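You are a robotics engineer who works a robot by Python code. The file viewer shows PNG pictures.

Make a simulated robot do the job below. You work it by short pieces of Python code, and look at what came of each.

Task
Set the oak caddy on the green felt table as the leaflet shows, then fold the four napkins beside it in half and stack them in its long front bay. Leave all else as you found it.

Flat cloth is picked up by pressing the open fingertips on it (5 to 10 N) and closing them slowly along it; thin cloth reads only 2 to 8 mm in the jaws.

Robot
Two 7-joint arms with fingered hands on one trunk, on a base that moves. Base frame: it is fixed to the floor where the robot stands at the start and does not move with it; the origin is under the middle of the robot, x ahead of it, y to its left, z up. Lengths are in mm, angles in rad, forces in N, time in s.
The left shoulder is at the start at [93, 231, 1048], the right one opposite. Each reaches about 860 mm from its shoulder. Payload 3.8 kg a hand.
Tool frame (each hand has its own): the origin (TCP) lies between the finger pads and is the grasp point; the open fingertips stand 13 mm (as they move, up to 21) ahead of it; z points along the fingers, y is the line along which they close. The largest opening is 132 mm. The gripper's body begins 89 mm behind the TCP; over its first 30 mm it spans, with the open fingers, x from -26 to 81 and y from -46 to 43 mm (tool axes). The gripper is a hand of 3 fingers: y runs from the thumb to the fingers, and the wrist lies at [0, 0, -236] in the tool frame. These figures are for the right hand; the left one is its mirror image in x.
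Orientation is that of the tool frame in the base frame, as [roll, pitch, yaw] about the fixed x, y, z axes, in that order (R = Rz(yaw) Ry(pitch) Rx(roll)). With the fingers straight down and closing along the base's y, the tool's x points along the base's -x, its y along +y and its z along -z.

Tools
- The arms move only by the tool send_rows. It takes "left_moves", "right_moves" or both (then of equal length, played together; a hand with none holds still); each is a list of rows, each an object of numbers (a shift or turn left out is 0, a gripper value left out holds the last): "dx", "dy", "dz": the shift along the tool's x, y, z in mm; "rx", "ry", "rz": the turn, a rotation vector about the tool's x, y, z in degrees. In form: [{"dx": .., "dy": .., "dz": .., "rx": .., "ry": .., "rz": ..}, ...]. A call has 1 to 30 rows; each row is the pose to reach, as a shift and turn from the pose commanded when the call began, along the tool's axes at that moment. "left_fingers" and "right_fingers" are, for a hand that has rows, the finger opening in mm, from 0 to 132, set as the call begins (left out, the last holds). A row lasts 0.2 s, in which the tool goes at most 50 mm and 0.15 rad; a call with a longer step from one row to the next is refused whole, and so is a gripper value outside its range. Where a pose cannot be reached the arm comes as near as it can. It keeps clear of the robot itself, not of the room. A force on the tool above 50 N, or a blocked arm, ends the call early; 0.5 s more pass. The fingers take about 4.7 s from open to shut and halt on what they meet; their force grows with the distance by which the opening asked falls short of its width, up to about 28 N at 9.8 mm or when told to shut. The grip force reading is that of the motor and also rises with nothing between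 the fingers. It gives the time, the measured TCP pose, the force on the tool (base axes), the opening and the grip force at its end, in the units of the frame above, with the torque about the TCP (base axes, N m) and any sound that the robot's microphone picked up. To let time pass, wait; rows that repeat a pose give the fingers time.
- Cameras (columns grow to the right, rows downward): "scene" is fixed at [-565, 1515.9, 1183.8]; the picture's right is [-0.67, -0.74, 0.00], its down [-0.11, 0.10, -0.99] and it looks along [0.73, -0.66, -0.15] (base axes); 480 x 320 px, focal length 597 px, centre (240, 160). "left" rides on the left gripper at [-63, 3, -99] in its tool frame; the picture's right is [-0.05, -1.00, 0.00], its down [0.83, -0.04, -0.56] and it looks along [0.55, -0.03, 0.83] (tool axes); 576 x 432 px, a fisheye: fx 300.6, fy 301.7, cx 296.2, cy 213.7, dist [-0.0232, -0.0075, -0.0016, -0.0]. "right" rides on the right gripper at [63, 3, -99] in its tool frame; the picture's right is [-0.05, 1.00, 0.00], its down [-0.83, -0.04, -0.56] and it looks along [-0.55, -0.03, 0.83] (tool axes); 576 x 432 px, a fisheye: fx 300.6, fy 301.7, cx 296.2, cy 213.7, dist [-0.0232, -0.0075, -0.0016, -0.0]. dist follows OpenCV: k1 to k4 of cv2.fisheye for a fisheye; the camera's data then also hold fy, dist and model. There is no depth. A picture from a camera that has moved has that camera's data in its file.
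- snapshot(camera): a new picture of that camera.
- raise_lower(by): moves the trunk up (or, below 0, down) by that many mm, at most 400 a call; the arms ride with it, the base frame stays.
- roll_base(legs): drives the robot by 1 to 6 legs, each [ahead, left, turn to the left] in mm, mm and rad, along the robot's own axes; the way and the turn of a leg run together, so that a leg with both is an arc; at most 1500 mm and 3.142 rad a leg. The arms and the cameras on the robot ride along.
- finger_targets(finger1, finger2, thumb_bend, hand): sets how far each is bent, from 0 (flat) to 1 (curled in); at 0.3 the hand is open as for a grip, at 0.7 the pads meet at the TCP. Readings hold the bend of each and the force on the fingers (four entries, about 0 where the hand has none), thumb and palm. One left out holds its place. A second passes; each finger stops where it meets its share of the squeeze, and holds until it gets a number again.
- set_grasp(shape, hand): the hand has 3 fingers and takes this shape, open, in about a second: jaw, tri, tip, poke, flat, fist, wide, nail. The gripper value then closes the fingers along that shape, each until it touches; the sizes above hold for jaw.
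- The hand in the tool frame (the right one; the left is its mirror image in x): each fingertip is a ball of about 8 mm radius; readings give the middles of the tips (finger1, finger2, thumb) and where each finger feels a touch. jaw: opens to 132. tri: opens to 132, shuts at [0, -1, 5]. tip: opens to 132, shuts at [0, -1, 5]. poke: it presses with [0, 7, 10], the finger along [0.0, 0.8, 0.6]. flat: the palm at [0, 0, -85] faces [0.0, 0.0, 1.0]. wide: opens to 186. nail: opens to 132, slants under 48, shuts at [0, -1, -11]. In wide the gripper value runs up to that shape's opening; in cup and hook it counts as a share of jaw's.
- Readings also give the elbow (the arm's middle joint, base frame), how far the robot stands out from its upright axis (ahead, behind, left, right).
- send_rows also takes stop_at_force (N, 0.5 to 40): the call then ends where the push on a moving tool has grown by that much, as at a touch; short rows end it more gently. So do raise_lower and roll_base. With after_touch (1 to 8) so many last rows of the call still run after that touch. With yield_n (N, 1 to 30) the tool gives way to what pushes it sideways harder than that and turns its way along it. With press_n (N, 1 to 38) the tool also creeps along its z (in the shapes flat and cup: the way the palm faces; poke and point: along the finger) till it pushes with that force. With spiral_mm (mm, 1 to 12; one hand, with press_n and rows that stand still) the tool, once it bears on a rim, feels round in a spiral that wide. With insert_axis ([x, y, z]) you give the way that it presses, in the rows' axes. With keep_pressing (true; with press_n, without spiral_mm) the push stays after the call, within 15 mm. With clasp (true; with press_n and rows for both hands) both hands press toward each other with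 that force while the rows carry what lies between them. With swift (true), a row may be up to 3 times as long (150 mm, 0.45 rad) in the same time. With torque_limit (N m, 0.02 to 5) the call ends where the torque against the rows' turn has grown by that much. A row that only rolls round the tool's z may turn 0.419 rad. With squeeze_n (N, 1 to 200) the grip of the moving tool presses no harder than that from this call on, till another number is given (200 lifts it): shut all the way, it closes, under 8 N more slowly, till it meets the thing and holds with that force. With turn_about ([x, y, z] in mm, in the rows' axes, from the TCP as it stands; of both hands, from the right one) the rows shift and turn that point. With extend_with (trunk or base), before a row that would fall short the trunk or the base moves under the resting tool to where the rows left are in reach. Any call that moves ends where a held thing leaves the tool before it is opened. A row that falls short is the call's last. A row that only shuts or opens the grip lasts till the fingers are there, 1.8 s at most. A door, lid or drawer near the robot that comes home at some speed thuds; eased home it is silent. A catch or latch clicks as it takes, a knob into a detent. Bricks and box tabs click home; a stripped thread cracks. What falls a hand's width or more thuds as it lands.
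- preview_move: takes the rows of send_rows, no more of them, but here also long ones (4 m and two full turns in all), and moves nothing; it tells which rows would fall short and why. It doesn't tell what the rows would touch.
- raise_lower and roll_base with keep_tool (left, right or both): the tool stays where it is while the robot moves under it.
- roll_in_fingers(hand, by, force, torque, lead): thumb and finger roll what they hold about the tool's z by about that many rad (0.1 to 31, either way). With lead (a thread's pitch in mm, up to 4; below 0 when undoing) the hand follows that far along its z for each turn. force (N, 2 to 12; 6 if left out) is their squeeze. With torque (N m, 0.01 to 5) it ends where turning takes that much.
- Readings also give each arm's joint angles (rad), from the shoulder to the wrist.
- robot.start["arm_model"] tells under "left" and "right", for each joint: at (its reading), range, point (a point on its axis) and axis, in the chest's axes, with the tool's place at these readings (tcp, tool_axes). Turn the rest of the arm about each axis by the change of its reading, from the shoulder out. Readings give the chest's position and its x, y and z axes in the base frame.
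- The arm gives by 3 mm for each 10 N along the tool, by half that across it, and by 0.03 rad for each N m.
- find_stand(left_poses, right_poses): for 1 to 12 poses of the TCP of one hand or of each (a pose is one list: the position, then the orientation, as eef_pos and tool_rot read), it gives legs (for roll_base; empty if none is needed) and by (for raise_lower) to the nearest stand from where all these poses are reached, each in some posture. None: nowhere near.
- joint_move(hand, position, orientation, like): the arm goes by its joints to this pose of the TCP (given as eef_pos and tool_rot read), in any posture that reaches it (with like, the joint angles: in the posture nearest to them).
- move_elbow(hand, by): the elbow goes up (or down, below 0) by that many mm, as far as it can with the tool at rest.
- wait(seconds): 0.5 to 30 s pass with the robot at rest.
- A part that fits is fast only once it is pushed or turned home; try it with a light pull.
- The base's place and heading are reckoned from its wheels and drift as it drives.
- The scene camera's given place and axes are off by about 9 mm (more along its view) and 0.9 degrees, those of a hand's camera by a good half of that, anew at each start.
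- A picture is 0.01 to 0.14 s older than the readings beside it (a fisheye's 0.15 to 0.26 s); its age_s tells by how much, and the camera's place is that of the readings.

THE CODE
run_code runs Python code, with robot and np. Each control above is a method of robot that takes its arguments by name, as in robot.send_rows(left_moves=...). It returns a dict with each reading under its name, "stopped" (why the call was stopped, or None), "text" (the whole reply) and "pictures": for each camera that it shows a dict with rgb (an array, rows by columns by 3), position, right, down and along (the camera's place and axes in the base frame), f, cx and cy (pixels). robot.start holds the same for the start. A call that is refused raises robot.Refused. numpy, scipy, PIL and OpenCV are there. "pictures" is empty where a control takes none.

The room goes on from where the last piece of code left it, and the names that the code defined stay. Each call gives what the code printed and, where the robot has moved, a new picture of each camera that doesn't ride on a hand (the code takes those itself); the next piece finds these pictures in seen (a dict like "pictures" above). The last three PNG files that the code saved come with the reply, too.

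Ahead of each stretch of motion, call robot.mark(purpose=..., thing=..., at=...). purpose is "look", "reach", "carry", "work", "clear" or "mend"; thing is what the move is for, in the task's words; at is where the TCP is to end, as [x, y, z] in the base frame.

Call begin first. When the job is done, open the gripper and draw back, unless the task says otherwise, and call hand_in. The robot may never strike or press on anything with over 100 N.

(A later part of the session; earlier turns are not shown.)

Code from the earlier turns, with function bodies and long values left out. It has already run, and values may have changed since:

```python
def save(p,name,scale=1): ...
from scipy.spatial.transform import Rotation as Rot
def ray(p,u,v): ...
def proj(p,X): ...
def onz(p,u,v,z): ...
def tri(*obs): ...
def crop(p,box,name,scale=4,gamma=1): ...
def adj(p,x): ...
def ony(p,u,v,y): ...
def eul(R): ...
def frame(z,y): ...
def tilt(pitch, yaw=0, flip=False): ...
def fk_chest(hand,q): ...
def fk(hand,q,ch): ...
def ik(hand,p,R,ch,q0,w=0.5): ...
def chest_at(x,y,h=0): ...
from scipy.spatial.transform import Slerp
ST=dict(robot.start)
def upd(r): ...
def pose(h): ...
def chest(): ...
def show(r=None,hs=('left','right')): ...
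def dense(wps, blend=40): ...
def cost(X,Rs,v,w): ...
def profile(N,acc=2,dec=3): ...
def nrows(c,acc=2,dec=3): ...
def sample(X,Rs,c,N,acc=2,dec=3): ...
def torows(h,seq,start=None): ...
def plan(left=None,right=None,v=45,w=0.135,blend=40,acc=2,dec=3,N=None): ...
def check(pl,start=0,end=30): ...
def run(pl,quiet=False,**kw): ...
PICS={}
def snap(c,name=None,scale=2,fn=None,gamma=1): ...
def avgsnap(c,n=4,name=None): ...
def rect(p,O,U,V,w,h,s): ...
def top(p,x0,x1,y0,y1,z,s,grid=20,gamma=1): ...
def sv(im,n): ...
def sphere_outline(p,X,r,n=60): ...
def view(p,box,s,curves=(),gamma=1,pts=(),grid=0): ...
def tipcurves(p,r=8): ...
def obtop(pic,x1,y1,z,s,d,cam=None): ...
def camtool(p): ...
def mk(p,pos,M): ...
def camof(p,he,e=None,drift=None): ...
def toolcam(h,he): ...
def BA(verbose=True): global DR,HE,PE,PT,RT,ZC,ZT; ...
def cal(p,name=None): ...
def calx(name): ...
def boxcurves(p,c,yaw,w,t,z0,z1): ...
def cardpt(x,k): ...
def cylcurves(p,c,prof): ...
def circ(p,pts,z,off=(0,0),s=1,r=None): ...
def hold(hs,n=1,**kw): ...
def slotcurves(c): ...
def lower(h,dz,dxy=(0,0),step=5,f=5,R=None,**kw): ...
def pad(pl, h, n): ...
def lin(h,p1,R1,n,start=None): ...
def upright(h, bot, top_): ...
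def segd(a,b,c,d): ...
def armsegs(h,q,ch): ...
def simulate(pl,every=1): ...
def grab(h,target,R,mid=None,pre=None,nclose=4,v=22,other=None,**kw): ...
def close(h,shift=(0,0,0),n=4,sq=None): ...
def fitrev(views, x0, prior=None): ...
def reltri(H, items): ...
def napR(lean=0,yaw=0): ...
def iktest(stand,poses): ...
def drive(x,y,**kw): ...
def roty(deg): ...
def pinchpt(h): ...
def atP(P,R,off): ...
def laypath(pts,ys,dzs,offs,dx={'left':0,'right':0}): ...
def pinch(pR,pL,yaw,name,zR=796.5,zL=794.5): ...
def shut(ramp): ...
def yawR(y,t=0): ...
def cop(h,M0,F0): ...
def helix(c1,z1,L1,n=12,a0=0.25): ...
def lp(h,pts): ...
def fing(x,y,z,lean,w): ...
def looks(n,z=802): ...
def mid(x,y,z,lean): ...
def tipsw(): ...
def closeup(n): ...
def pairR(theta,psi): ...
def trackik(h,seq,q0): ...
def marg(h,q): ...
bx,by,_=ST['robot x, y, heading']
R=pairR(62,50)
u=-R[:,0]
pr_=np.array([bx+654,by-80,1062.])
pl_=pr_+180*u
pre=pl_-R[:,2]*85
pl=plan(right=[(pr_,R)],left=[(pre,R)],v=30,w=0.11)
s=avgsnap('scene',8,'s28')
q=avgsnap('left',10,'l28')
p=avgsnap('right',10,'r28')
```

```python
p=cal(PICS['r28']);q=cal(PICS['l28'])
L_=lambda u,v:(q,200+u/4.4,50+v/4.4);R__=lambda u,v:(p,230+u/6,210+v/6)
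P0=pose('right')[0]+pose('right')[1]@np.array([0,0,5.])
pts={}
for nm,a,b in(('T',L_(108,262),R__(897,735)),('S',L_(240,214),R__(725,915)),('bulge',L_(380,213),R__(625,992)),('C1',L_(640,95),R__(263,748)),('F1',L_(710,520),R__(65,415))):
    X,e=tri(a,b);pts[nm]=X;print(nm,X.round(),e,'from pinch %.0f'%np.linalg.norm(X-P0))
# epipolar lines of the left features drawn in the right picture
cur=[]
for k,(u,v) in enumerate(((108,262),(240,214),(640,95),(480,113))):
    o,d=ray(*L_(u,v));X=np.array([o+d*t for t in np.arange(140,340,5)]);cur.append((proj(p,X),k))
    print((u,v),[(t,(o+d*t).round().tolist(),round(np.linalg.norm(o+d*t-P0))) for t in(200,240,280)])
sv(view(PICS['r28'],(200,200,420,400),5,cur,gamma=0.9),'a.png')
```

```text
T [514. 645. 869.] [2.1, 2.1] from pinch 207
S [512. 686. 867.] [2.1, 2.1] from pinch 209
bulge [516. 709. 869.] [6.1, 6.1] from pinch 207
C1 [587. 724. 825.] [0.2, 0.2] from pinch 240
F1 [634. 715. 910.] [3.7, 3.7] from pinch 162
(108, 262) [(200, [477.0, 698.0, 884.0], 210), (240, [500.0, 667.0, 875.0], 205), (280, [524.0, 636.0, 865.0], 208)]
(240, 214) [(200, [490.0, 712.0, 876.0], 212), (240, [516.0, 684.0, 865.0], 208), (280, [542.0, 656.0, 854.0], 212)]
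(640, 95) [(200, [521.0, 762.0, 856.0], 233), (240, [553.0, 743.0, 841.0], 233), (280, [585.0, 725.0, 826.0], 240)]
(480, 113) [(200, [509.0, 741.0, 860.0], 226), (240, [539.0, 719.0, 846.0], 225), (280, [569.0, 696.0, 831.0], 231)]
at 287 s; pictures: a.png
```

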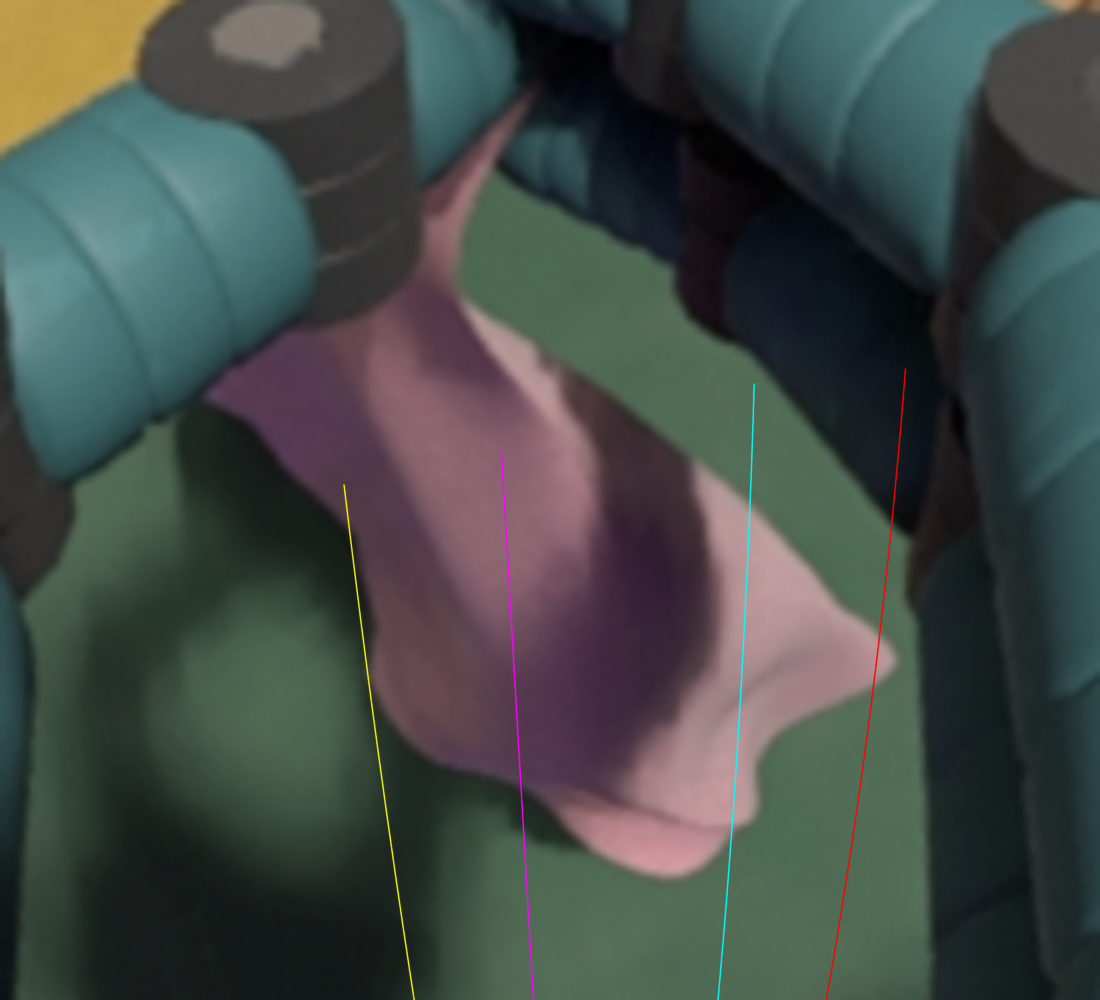

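```python
Rz=Rot.from_euler('z',np.radians(-18)).as_matrix()
pr0,Rr0=pose('right')
Rr=Rz@Rr0;pr1=P0-Rr@np.array([0,0,5.])
fc=P0+Rz@(np.array([522.5,668,898.])-P0)
d=Rz@np.array([0.36,-0.02,0.93]);d/=np.linalg.norm(d)
def appR(d,ang):
    a=np.radians(ang);z=np.array([np.cos(a),np.sin(a),0]);z[2]=-(z@d)/d[2];z/=np.linalg.norm(z)
    return np.stack([d,np.cross(z,d),z],1)
Rl=appR(d,-33);print(fc.round(),Rl.round(2))
gr=fc+Rl[:,2]*13
pl=plan(right=[(pr1,Rr)],left=[(gr-Rl[:,2]*70,Rl),(gr,Rl)],v=20,w=0.08)
simulate(pl,2);check(pl)
```

```text
[524. 689. 898.] [[ 0.34 -0.52  0.78]
 [-0.13 -0.85 -0.51]
 [ 0.93  0.07 -0.35]]
0 gap 182  l [463. 772. 941.] e0 elb[ 270. 1203. 1045.] q[ 1.8  1.2 -1.1  2.4 -2.5  1.   2.8] r [ 585.  675. 1063.] e0 elb[ 304.  539. 1202.] q[ 2.6  0.6 -1.7  1.4  1.1 -1.8 -2.8]
2 gap 187  l [471. 745. 930.] e0 elb[ 294. 1172. 1016.] q[ 1.8  1.1 -1.1  2.3 -2.7  1.1  2.9] r [ 585.  675. 1063.] e0 elb[ 305.  554. 1198.] q[ 2.6  0.6 -1.7  1.3  1.2 -1.9 -2.8]
4 gap 190  l [488. 717. 916.] e3 elb[ 306. 1131.  944.] q[ 1.6  0.9 -1.   2.3 -2.8  1.2  2.8] r [ 585.  675. 1063.] e0 elb[ 306.  572. 1191.] q[ 2.6  0.5 -1.7  1.2  1.2 -1.9 -2.8]
6 gap 185  l [514. 696. 903.] e7 elb[ 317. 1113.  953.] q[ 1.7  0.8 -1.1  2.1 -2.8  1.1  2.8] r [ 586.  676. 1063.] e0 elb[ 306.  591. 1184.] q[ 2.6  0.4 -1.8  1.1  1.2 -1.9 -2.8]
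8 gap 184  l [531. 684. 895.] e9 elb[ 322. 1102.  955.] q[ 1.7  0.8 -1.1  2.  -2.8  1.1  2.8] r [ 586.  676. 1063.] e0 elb[ 306.  603. 1178.] q[ 2.6  0.4 -1.8  1.   1.2 -2.  -2.8]
9 gap 184  l [535. 682. 893.] e9 elb[ 323. 1100.  956.] q[ 1.7  0.8 -1.1  2.  -2.8  1.1  2.8] r [ 586.  676. 1063.] e0 elb[ 305.  606. 1177.] q[ 2.6  0.4 -1.8  1.   1.2 -2.  -2.8]
rows 10 preview: every row is in reach
left fingertips at the last pose, as now bent (base frame): [[516.0, 650.0, 882.0], [524.0, 647.0, 904.0], [559.0, 714.0, 889.0]]
right fingertips at the last pose, as now bent (base frame): [[590.0, 670.0, 1071.0], [580.0, 673.0, 1048.0], [589.0, 674.0, 1060.0]]
at 287 s; pictures: scene
```

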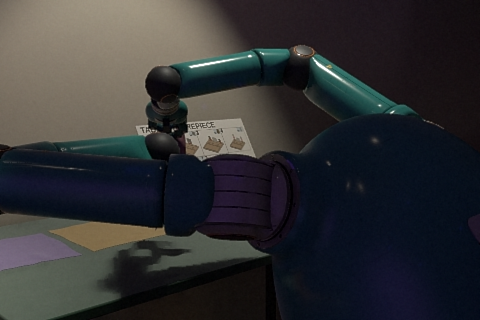

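```python
robot.mark(purpose='mend',thing='pink napkin: left hand to the lower end of its fold',at=gr.round().tolist())
pl=plan(right=[(pr1,Rr)],left=[(gr-Rl[:,2]*72,Rl),(gr-Rl[:,2]*48,Rl)],v=12,w=0.05,blend=15)
run(pl,left_fingers=74)
tipsw()
q=avgsnap('left',8,'l29');p=avgsnap('right',8,'r29')
sv(view(q,(130,20,470,340),3.2,gamma=0.6),'a.png');sv(view(p,(200,200,440,432),4.5,gamma=0.8),'b.png')
```

```text
t 289.9 stopped: None
  left [497.7 707.6 910.1] [2.969, -1.197, -0.386] F [0.1, -0.2, 0.7] M [0.07, 0.1, 0.02] w 73.0 gf 0.1 q [ 1.53  0.79 -0.91  2.2  -2.85  1.24  2.71]
  right [ 584.9  676.5 1061.8] [-3.135, -1.084, -1.014] F [-0.3, 0.2, -0.7] M [-0.06, -0.08, 0.02] w 0.0 gf 22.3 q [ 2.65  0.37 -1.89  1.    1.32 -1.9  -2.8 ]
  | left joints allow a turn about the tool's z of: [6.109, -0.524]
  | right joints allow a turn about the tool's z of: [5.76, -0.175]
  | robot x, y, heading: [-70.0, 755.1, -0.001]
  | chest position: [-21.2, 755.2, 1028.0]
left [[473.6, 668.6, 899.6], [482.0, 664.8, 922.3], [524.3, 744.9, 905.6]] [0.0, 0.0, 0.0, 0.0, 0.1, 0.0]
right [[589.7, 670.2, 1071.6], [580.1, 673.7, 1047.9], [588.1, 673.8, 1059.9]] [0.1, 0.1, 0.0, 0.0, 0.1, 0.0]
at 291 s; pictures: scene, a.png, b.png
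```

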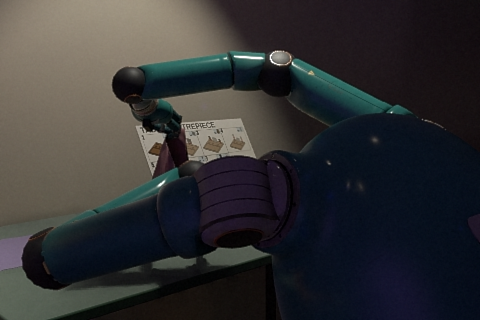

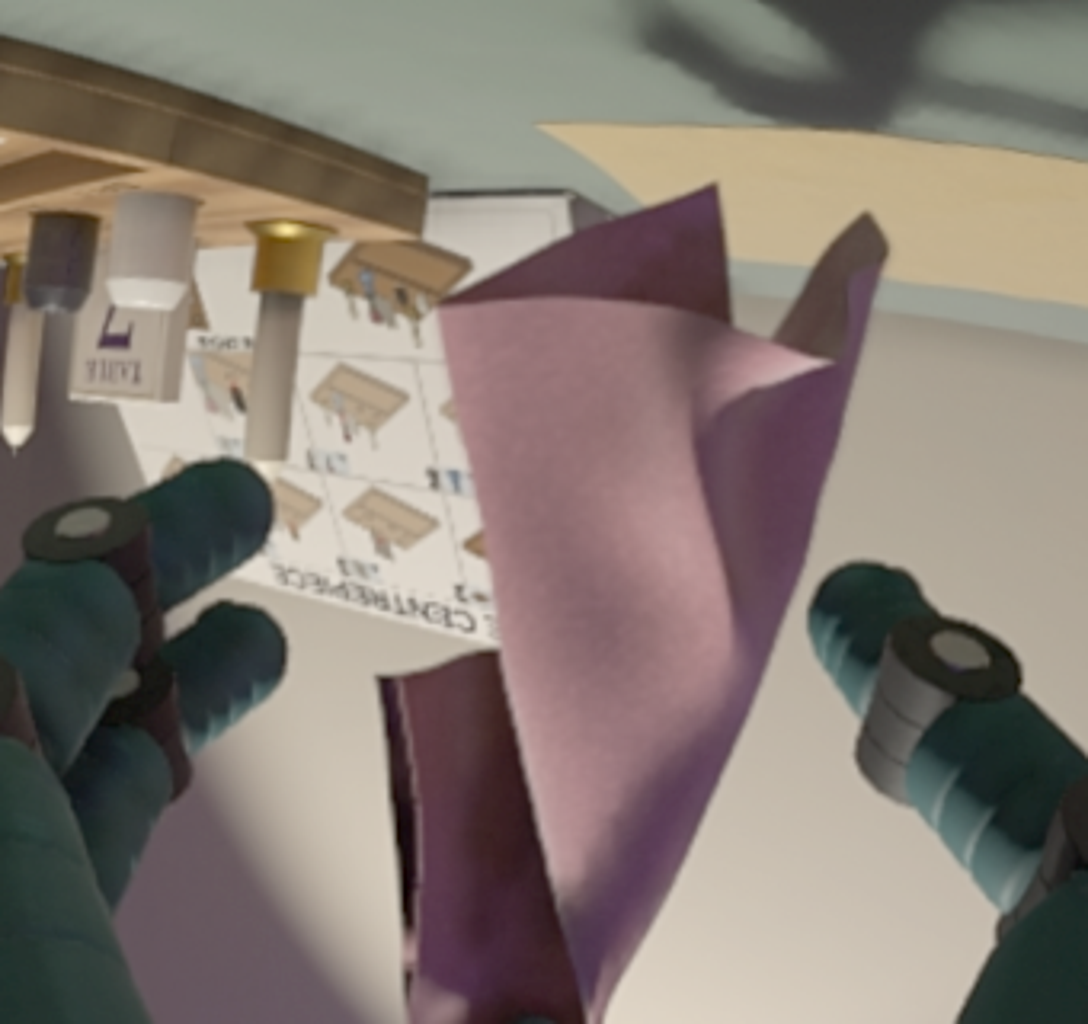

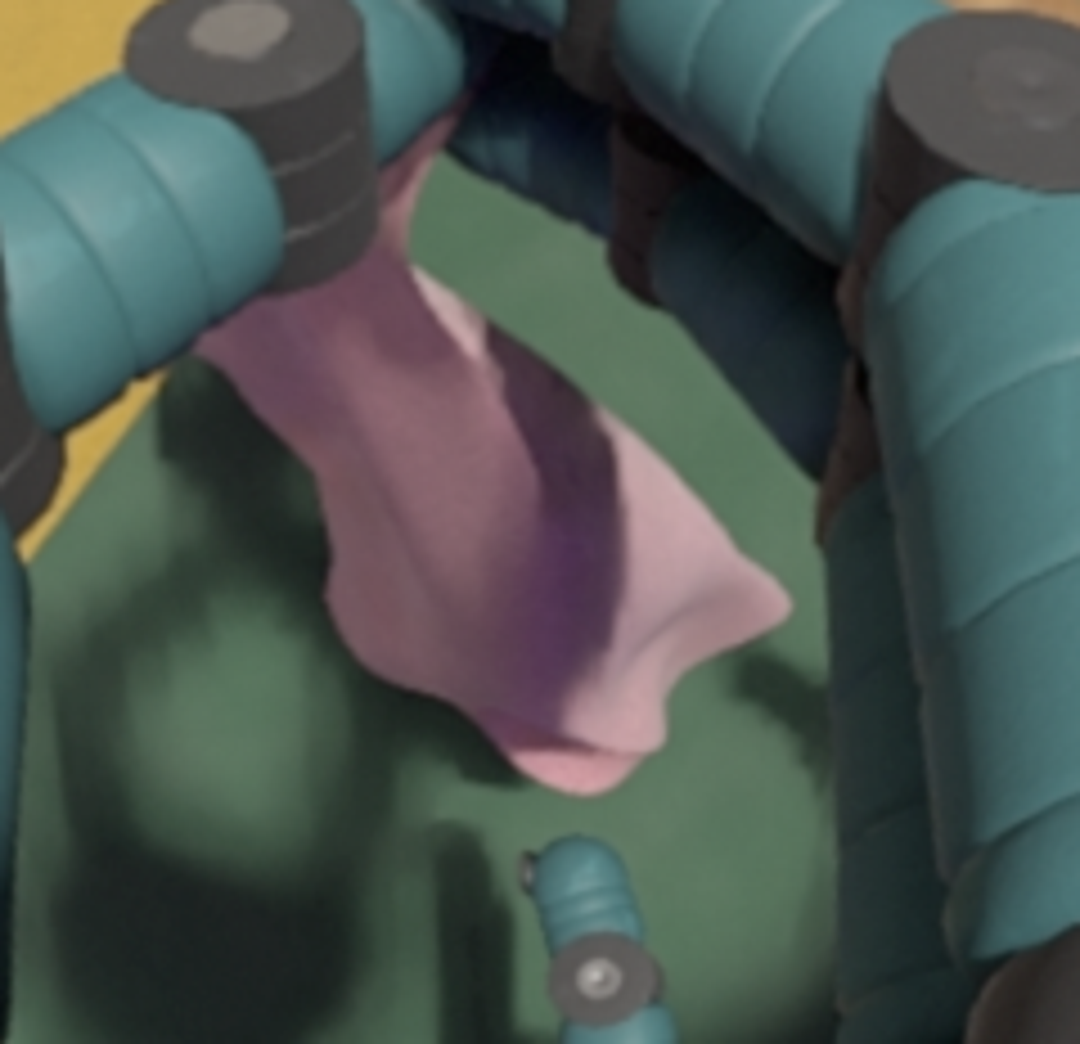

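```python
p=cal(PICS['r29']);q=cal(PICS['l29']);q0=dict(cal(PICS['l28']))
# earlier left view carried along with the napkin's turn
pA,RA=PICS['r28']['tool'];pB,RB=PICS['r29']['tool'];Q=RB@RA.T
q0['position']=pB+Q@(np.array(q0['position'])-pA)
for k in('right','down','along'): q0[k]=Q@np.array(q0[k])
L1=lambda u,v:(q,130+u/3.2,20+v/3.2);R1=lambda u,v:(p,200+u/4.5,200+v/4.5);L0=lambda u,v:(q0,200+u/4.4,50+v/4.4)
pL,RL=pose('left');pts={}
for nm,ob in(('T',[L1(440,303),R1(790,603),L0(108,262)]),('S',[L1(695,430),R1(660,745),L0(243,315)]),('Sedge',[L1(680,308),L0(238,214)]),('flap',[L1(833,363),R1(590,797)]),('C2',[L1(717,183),L0(480,113)]),('C1',[L1(868,212),L0(640,95)])):
    X,e=tri(*ob);pts[nm]=X;print(nm,X.round(),e,'tool',(RL.T@(X-pL)).round())
for a,b in(('C2','T'),('T','Sedge'),('Sedge','flap'),('flap','C1')): print(a,b,np.linalg.norm(pts[a]-pts[b]).round())
P0=pose('right')[0]+pose('right')[1]@np.array([0,0,5.]);print('right pinch in left tool',(RL.T@(P0-pL)).round())
```

```text
T [511. 672. 868.] [1.8, 1.4, 0.5] tool [-30.  21.  43.]
S [522. 713. 884.] [1.6, 1.1, 0.8] tool [-17. -19.  25.]
Sedge [520. 711. 865.] [0.4, 0.4] tool [-34. -17.  32.]
flap [528. 731. 870.] [2.2, 2.2] tool [-30. -38.  26.]
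C2 [584. 691. 826.] [0.6, 0.6] tool [-46. -36. 106.]
C1 [602. 722. 826.] [1.0, 1.0] tool [-45. -72. 106.]
C2 T 86.0
T Sedge 40.0
Sedge flap 22.0
flap C1 88.0
right pinch in left tool [174.  -7.  34.]
at 291 s; pictures: none, as the robot has not moved
```

```python
Rg=RL@Rot.from_euler('x',np.radians(-15)).as_matrix()
Sg=pL+RL@np.array([-2,-18,26.]);g=Sg+Rg[:,2]*15
robot.mark(purpose='mend',thing='pink napkin: left tips around its midline',at=g.round().tolist())
pl=plan(left=[(g-Rg[:,2]*24,Rg),(g,Rg)],v=9,w=0.07,blend=8)
check(pl)
run(pl,left_fingers=66)
tipsw()
q=avgsnap('left',8,'l30');p=avgsnap('right',8,'r30')
sv(view(q,(130,20,470,340),3.2,gamma=0.6),'a.png');sv(view(p,(200,200,440,432),4.5,gamma=0.8),'b.png')
```

```text
rows 9 preview: every row is in reach
left fingertips at the last pose, as now bent (base frame): [[503.0, 666.0, 887.0], [511.0, 663.0, 909.0], [571.0, 728.0, 884.0]]
t 292.9 stopped: None
  left [535.6 698.7 892.2] [2.709, -1.201, -0.387] F [0.3, -0.3, 0.2] M [0.04, 0.03, -0.01] w 65.3 gf 0.2 q [ 1.43  0.83 -0.79  1.98 -2.54  0.77  2.37]
  | left joints allow a turn about the tool's z of: [6.109, -1.92]
  | robot x, y, heading: [-70.0, 755.1, -0.001]
  | chest position: [-21.0, 755.2, 1026.9]
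left [[505.7, 667.8, 886.1], [513.8, 665.2, 908.0], [567.8, 725.1, 885.5]] [0.0, 0.0, 0.1, 0.1, 0.1, 0.0]
right [[589.8, 670.0, 1071.6], [580.2, 673.5, 1047.9], [588.2, 673.6, 1059.9]] [0.0, 0.0, 0.1, 0.1, 0.0, 0.0]
at 294 s; pictures: scene, a.png, b.png
```

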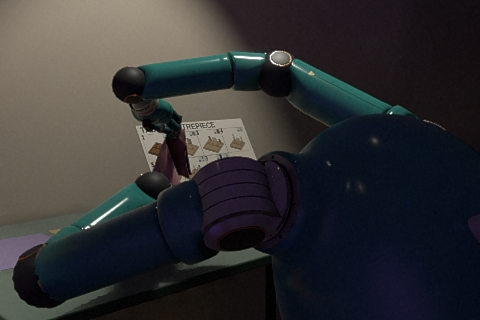

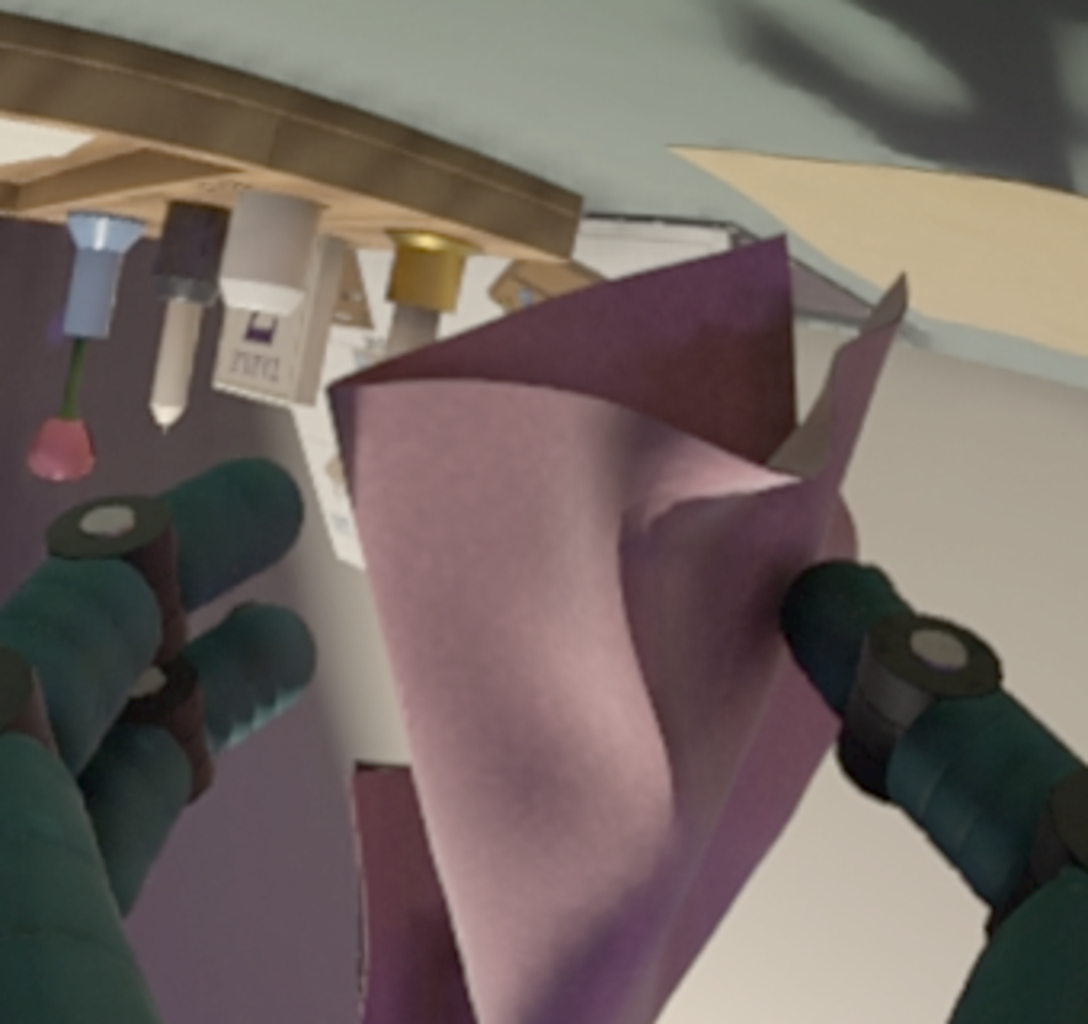

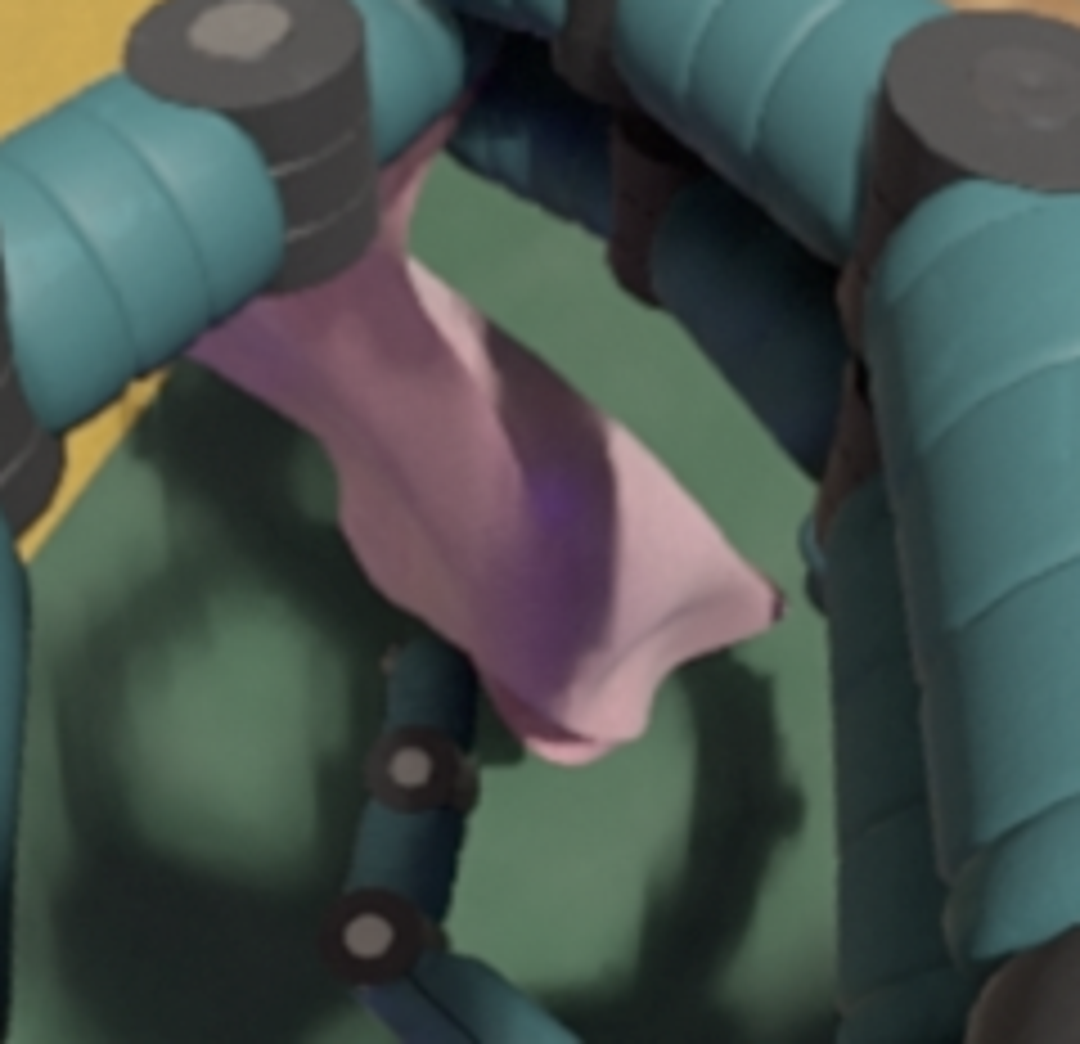

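```python
p=cal(PICS['r30']);q=cal(PICS['l30']);pL,RL=pose('left')
for nm,ob in(('T',[L1(330,388),R1(783,603)]),('S',[L1(622,520),R1(640,735)]),('flap',[L1(800,480),R1(570,765)])):
    X,e=tri(*ob);print(nm,X.round(),e,'tool',(RL.T@(X-pL)).round())
print((RL.T@(P0-pL)).round(),ST['left_fingertips'])
```

```text
T [512. 672. 868.] [0.7, 0.7] tool [-27.  31.  12.]
S [526. 713. 876.] [0.9, 0.9] tool [-21.  -6. -11.]
flap [535. 727. 867.] [2.4, 2.4] tool [-28. -23. -12.]
[177.   7.  -4.] [[-11.5, 41.6, 5.2], [12.0, 41.0, 4.9], [0.9, -42.0, 3.7]]
at 294 s; pictures: none, as the robot has not moved
```

```python
robot.mark(purpose='mend',thing='pink napkin: pinch its midline with the left hand',at=(pL+RL@np.array([0,2,4])).round().tolist())
pl={'left':[(pL+RL@np.array([0,min(2,i),min(4,0.5*i)]),RL) for i in range(1,16)]}
run(pl,left_fingers=0,squeeze_n=22)
tipsw();print(ST['left_fingertips'])
q=avgsnap('left',8,'l31');p=avgsnap('right',8,'r31')
sv(view(q,(130,20,470,340),3.2,gamma=0.6),'a.png');sv(view(p,(200,200,440,432),4.5,gamma=0.8),'b.png')
```

```text
t 297.5 stopped: None
  left [537.1 695.3 891.3] [2.707, -1.201, -0.387] F [0.5, -0.2, 0.6] M [0.06, 0.07, -0.04] w 0.0 gf 22.0 q [ 1.43  0.82 -0.8   1.97 -2.55  0.77  2.37]
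  | left joints allow a turn about the tool's z of: [6.109, -1.92]
  | robot x, y, heading: [-70.0, 755.1, -0.001]
  | chest position: [-21.0, 755.2, 1026.9]
left [[534.8, 690.9, 878.7], [542.6, 687.1, 900.9], [546.4, 697.3, 888.3]] [0.0, 0.1, 0.0, 0.0, 0.0, 0.1]
right [[589.9, 669.9, 1071.5], [580.3, 673.4, 1047.8], [588.3, 673.5, 1059.8]] [0.0, 0.0, 0.1, 0.1, 0.0, 0.0]
[[-11.9, 2.7, 5.8], [11.9, 3.2, 6.1], [0.0, -8.4, 5.4]]
at 302 s; pictures: scene, a.png, b.png
```

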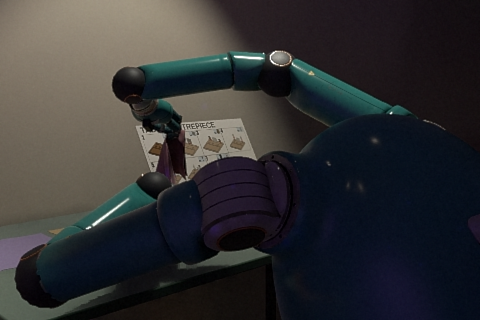

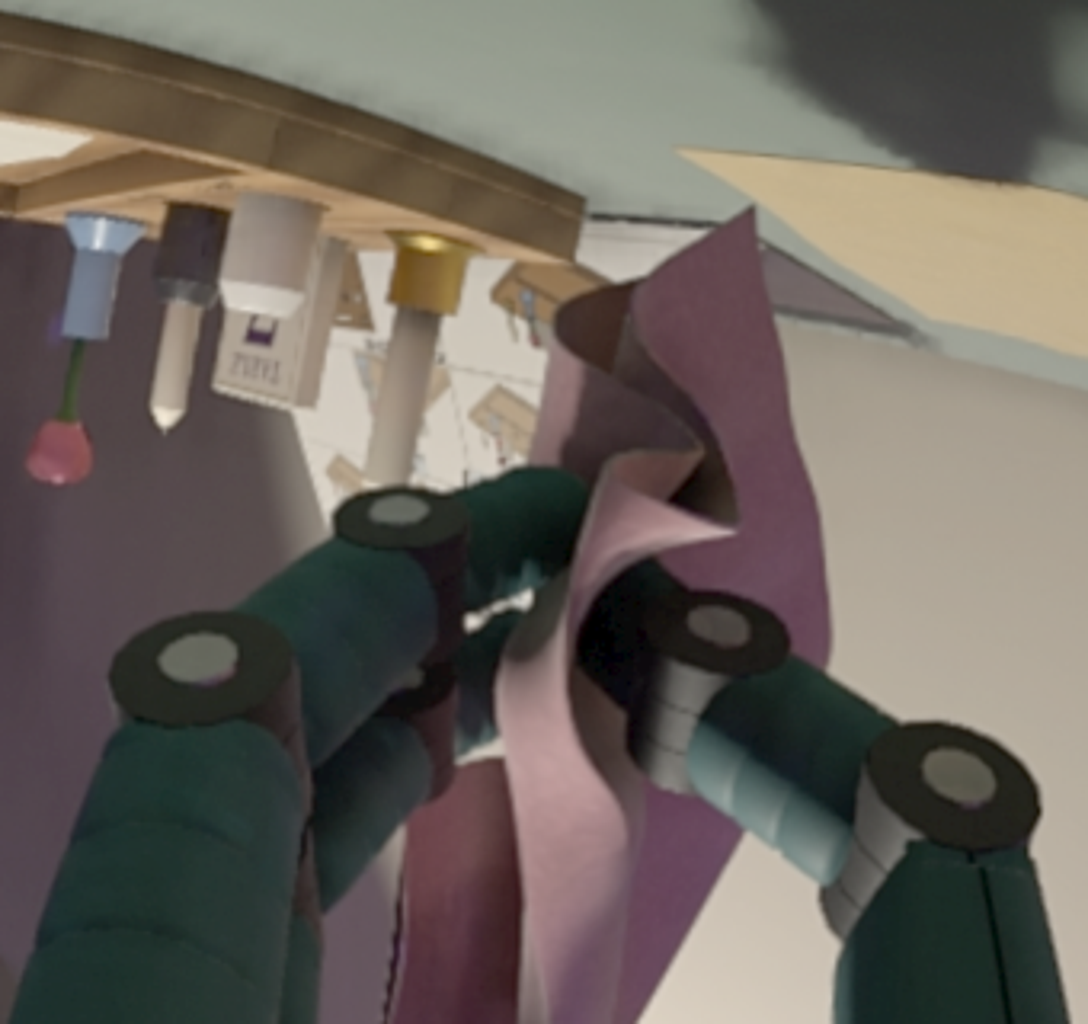

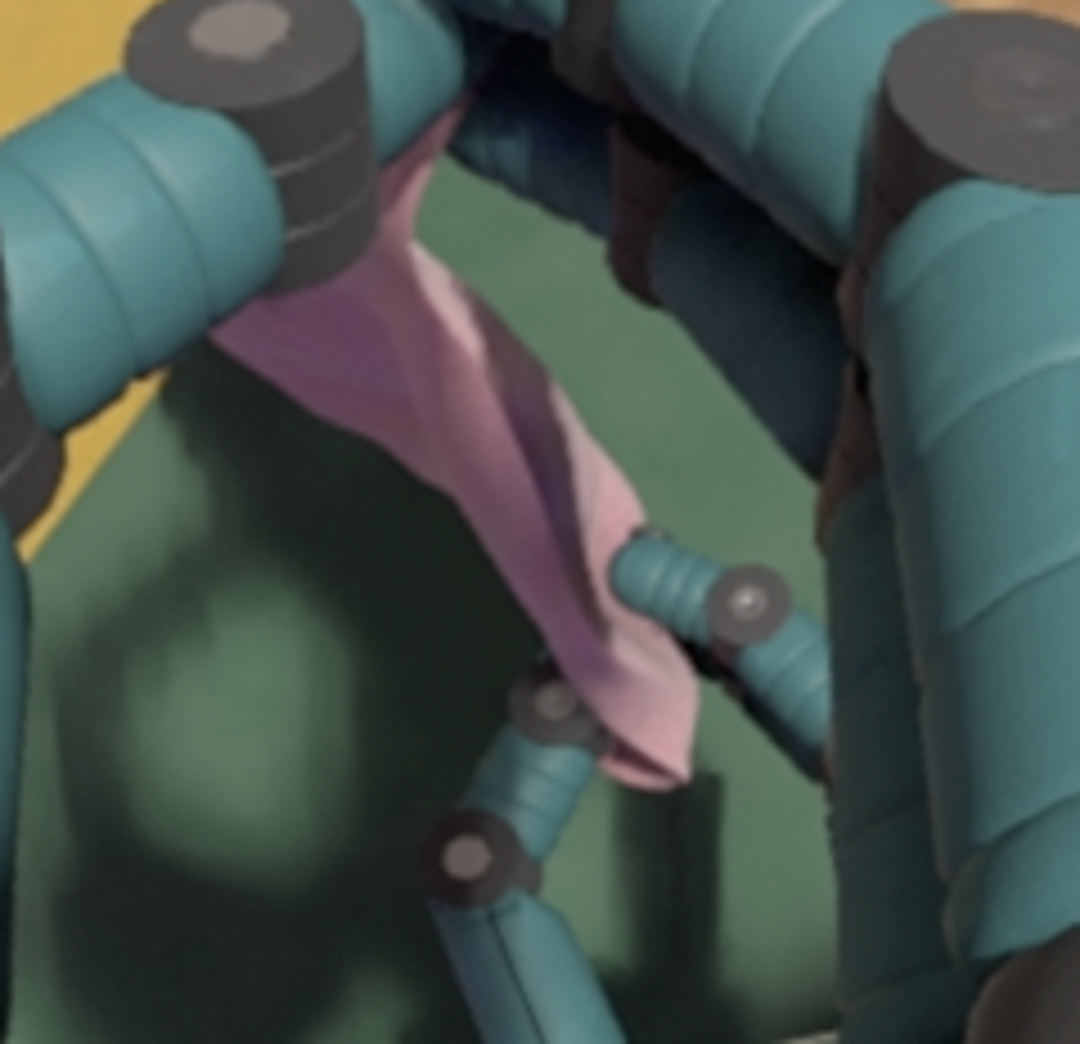

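```python
offs={h:pinchpt(h)*[1,1,0]+[0,0,5] for h in('left','right')}
P={h:pose(h)[0]+pose(h)[1]@offs[h] for h in offs};print(offs,P)
def swing(c1,L1,R1,n=12,bump=np.zeros(3)):
    c0=(P['left']+P['right'])/2;d=P['left']-P['right'];L0=np.linalg.norm(d);u0=d/L0;u1=np.array([0,1.,0])
    ax=np.cross(u0,u1);ang=np.arctan2(np.linalg.norm(ax),u0@u1);ax/=np.linalg.norm(ax)
    W={'left':[],'right':[]}
    for i in range(1,n+1):
        s=i/n;u=Rot.from_rotvec(ax*ang*s).apply(u0);c=c0+(np.array(c1)-c0)*s+bump*np.sin(np.pi*s);L=L0+(L1-L0)*s
        for h,sg in(('left',1),('right',-1)):
            R=Slerp([0,1],Rot.from_matrix([pose(h)[1],R1]))(s).as_matrix()
            W[h].append(atP(c+sg*L/2*u,R,offs[h]))
    return W
W=swing((480,749,946),177,napR(6),bump=np.array([15,0,10.]))
pl=plan(left=W['left'],right=W['right'],v=22,w=0.10,blend=4)
simulate(pl,2);check(pl)
print(['%.0f'%np.linalg.norm(a[0]+a[1]@offs['left']-b[0]-b[1]@offs['right']) for a,b in zip(pl['left'],pl['right'])])
```

```text
{'left': array([ 0.  , -2.73,  5.  ]), 'right': array([0.  , 0.57, 5.  ])} {'left': array([542.14, 693.64, 889.25]), 'right': array([ 586.98,  672.16, 1059.36])}
0 gap 188  l [536. 699. 892.] e0 elb[ 287. 1137.  901.] q[ 1.5  0.8 -0.8  2.  -2.5  0.8  2.3] r [ 584.  675. 1061.] e0 elb[ 297.  609. 1190.] q[ 2.6  0.4 -1.9  1.   1.3 -1.9 -2.8]
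2 gap 186  l [533. 720. 896.] e0 elb[ 292. 1155.  943.] q[ 1.6  1.  -0.9  2.  -2.2  0.8  2.2] r [ 579.  668. 1059.] e0 elb[ 299.  596. 1194.] q[ 2.6  0.4 -1.8  1.   1.4 -1.9 -2.8]
4 gap 184  l [529. 744. 902.] e0 elb[ 295. 1165.  979.] q[ 1.7  1.  -0.9  1.9 -2.   0.9  1.9] r [ 572.  661. 1053.] e0 elb[ 302.  577. 1197.] q[ 2.6  0.5 -1.8  1.   1.5 -1.9 -2.7]
6 gap 182  l [524. 766. 910.] e0 elb[ 299. 1164. 1006.] q[ 1.8  1.  -0.9  1.9 -1.8  1.   1.7] r [ 562.  656. 1043.] e0 elb[ 305.  553. 1198.] q[ 2.6  0.6 -1.7  1.   1.5 -1.9 -2.6]
8 gap 181  l [517. 786. 918.] e0 elb[ 305. 1157. 1028.] q[ 1.8  1.  -0.9  1.8 -1.6  1.2  1.6] r [ 550.  652. 1029.] e0 elb[ 307.  525. 1197.] q[ 2.6  0.6 -1.7  1.1  1.6 -1.9 -2.5]
10 gap 180  l [508. 804. 927.] e0 elb[ 311. 1144. 1049.] q[ 1.9  1.  -1.   1.7 -1.6  1.4  1.4] r [ 534.  650. 1012.] e0 elb[ 308.  494. 1192.] q[ 2.6  0.7 -1.6  1.2  1.7 -1.8 -2.4]
12 gap 179  l [498. 819. 936.] e0 elb[ 317. 1129. 1069.] q[ 2.   1.  -1.   1.7 -1.5  1.6  1.3] r [516. 652. 991.] e0 elb[ 308.  461. 1183.] q[ 2.5  0.8 -1.6  1.4  1.8 -1.8 -2.2]
14 gap 178  l [486. 830. 944.] e0 elb[ 323. 1110. 1086.] q[ 2.1  1.  -1.   1.6 -1.5  1.7  1.2] r [496. 656. 969.] e0 elb[ 304.  429. 1171.] q[ 2.5  0.9 -1.5  1.5  1.8 -1.7 -2.1]
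16 gap 177  l [478. 836. 950.] e0 elb[ 326. 1097. 1096.] q[ 2.2  0.9 -1.1  1.6 -1.5  1.8  1.2] r [483. 660. 954.] e0 elb[ 301.  410. 1162.] q[ 2.4  1.  -1.5  1.6  1.9 -1.6 -2. ]
17 gap 177  l [477. 838. 951.] e0 elb[ 327. 1094. 1098.] q[ 2.2  0.9 -1.1  1.6 -1.5  1.8  1.2] r [480. 660. 951.] e0 elb[ 301.  406. 1160.] q[ 2.4  1.  -1.5  1.6  1.9 -1.6 -2. ]
rows 18 preview: every row is in reach
left fingertips at the last pose, as now bent (base frame): [[476.0, 849.0, 945.0], [475.0, 825.0, 945.0], [485.0, 837.0, 948.0]]
right fingertips at the last pose, as now bent (base frame): [[481.0, 648.0, 949.0], [475.0, 672.0, 945.0], [482.0, 660.0, 948.0]]
['177', '177', '177', '177', '177', '177', '177', '177', '177', '177', '177', '177', '177', '177', '177', '177', '177', '177']
at 303 s; pictures: scene
```

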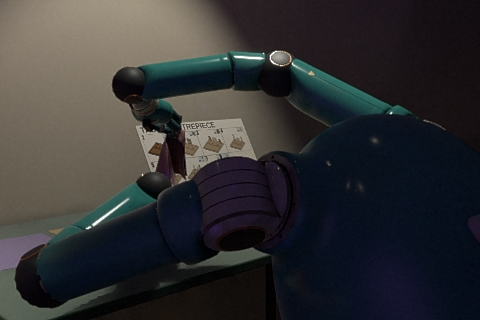

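```python
robot.mark(purpose='carry',thing='pink napkin: bring its fold level',at=[480,660,951])
run(pl)
tipsw()
q=avgsnap('left',5,'l32');p=avgsnap('right',5,'r32');s=avgsnap('scene',6,'s32')
sv(np.hstack([view(q,(130,30,490,430),2.3,gamma=0.55),view(p,(90,30,450,430),2.3,gamma=0.55)]),'a.png');sv(view(s,(80,120,260,280),6,gamma=0.6),'b.png')
```

```text
t 307.5 stopped: None
  left [477.6 837.2 950.9] [-3.042, -0.002, -1.573] F [-0.4, -0.1, 0.3] M [0.0, -0.08, 0.01] w 0.0 gf 21.5 q [ 2.19  0.92 -1.13  1.59 -1.46  1.79  1.18]
  right [480.7 660.8 951.6] [-3.04, 0.002, -1.573] F [-0.2, 0.4, 0.0] M [-0.07, -0.05, -0.01] w 0.0 gf 22.0 q [ 2.39  0.99 -1.45  1.59  1.85 -1.59 -2.02]
  | left joints allow a turn about the tool's z of: [4.189, -1.745]
  | right joints allow a turn about the tool's z of: [5.236, -0.873]
  | robot x, y, heading: [-70.0, 755.1, -0.001]
  | chest position: [-20.9, 755.4, 1027.7]
left [[477.1, 849.0, 946.1], [475.0, 825.3, 944.5], [485.9, 837.2, 947.0]] [0.1, 0.0, 0.1, 0.0, 0.0, 0.0]
right [[481.6, 648.4, 949.3], [477.1, 672.7, 945.8], [482.4, 660.6, 947.4]] [0.0, 0.0, 0.0, 0.0, 0.0, 0.0]
at 310 s; pictures: scene, a.png, b.png
```

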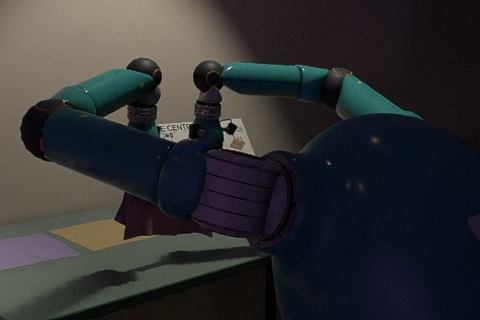

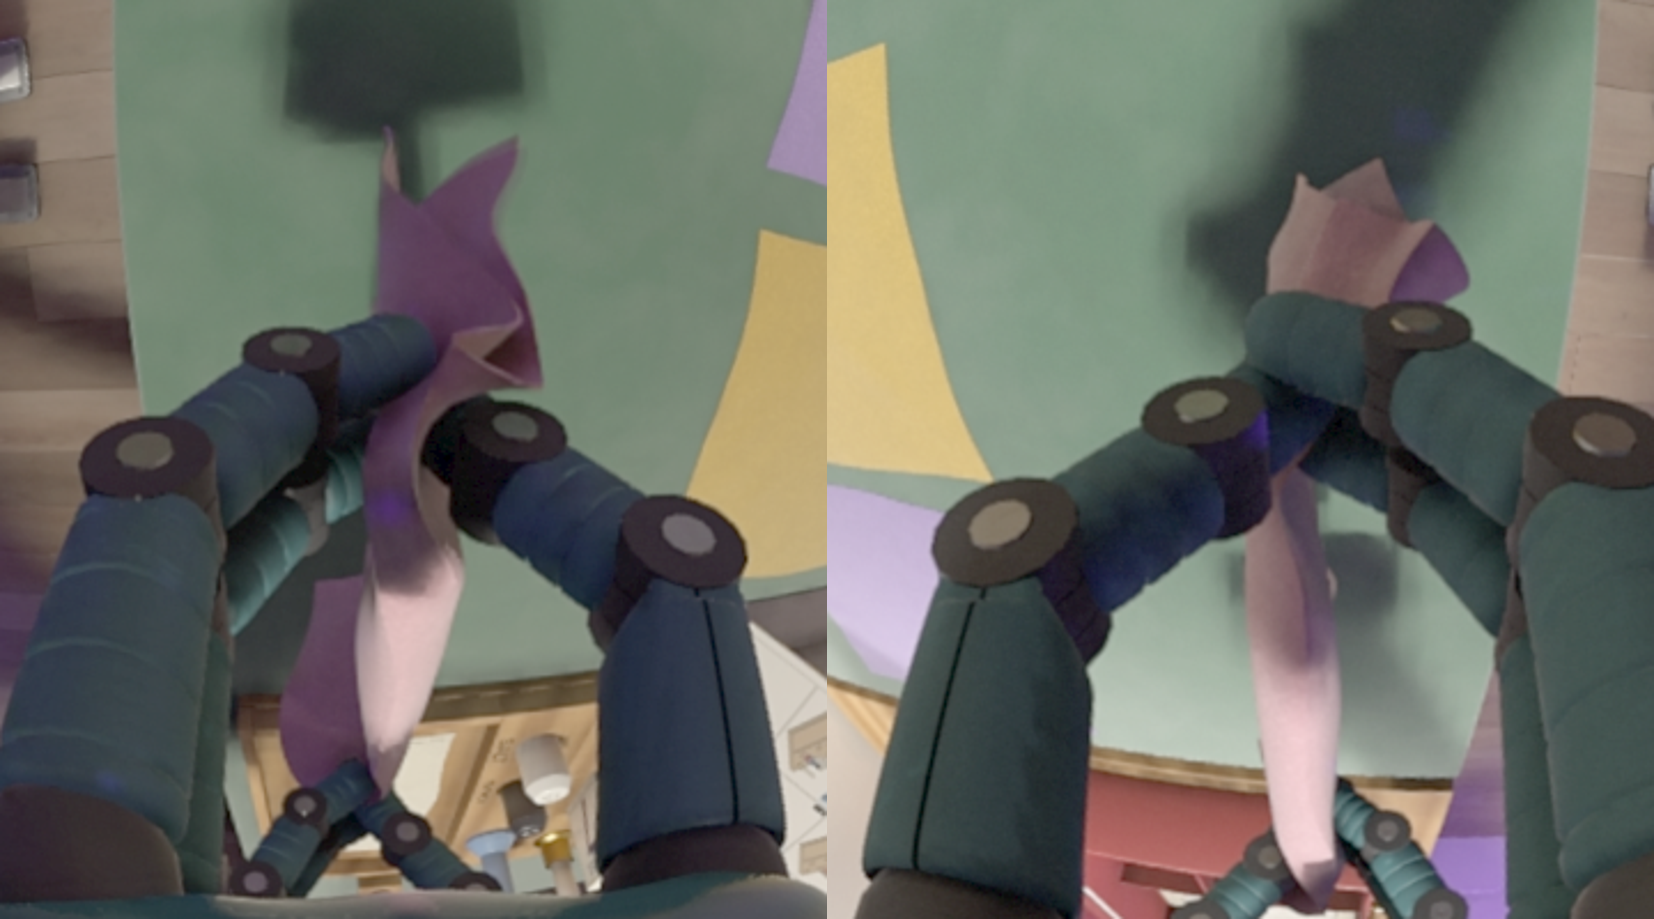

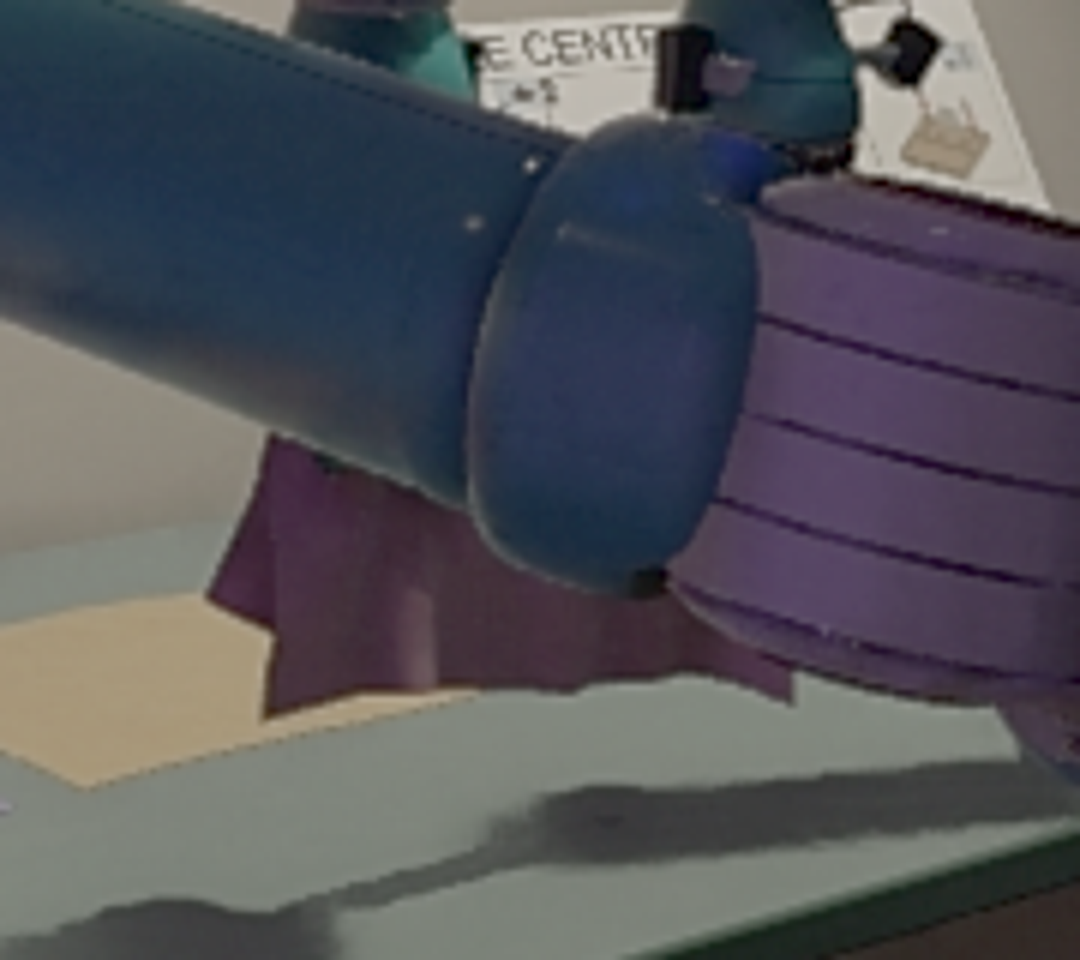

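```python
p=cal(PICS['r32']);q=cal(PICS['l32']);s=camof(PICS['s32'],HE['scene'],None,DR)
Lq=lambda u,v:(q,130+u/2.3,30+v/2.3);Rp=lambda u,v:(p,90+(u-827)/2.3,30+v/2.3);Ss=lambda u,v:(s,80+u/6,120+v/6)
for nm,ob in(('near L',[Lq(388,127),Ss(266,720)]),('far L',[Lq(517,136),Ss(205,597)]),('near R',[Rp(1382,158),Ss(792,705)]),('near R2',[Rp(1382,158),Lq(317,582)])):
    X,e=tri(*ob);print(nm,X.round(),e)
for z in(815,830,845):print(z,onz(*Rp(1300,175),z).round(),onz(*Rp(1382,158),z).round())
sv(view(PICS['r32'],(250,70,400,190),8,gamma=0.6),'a.png');sv(view(PICS['l32'],(220,250,350,400),7,gamma=0.55),'b.png')
```

```text
near L [486. 875. 854.] [1.3, 1.3]
far L [513. 882. 894.] [1.5, 1.5]
near R [470. 651. 820.] [2.5, 2.5]
near R2 [467. 650. 816.] [1.3, 1.3]
815 [496. 656. 815.] [468. 650. 815.]
830 [495. 652. 830.] [468. 647. 830.]
845 [493. 648. 845.] [468. 643. 845.]
at 310 s; pictures: a.png, b.png
```

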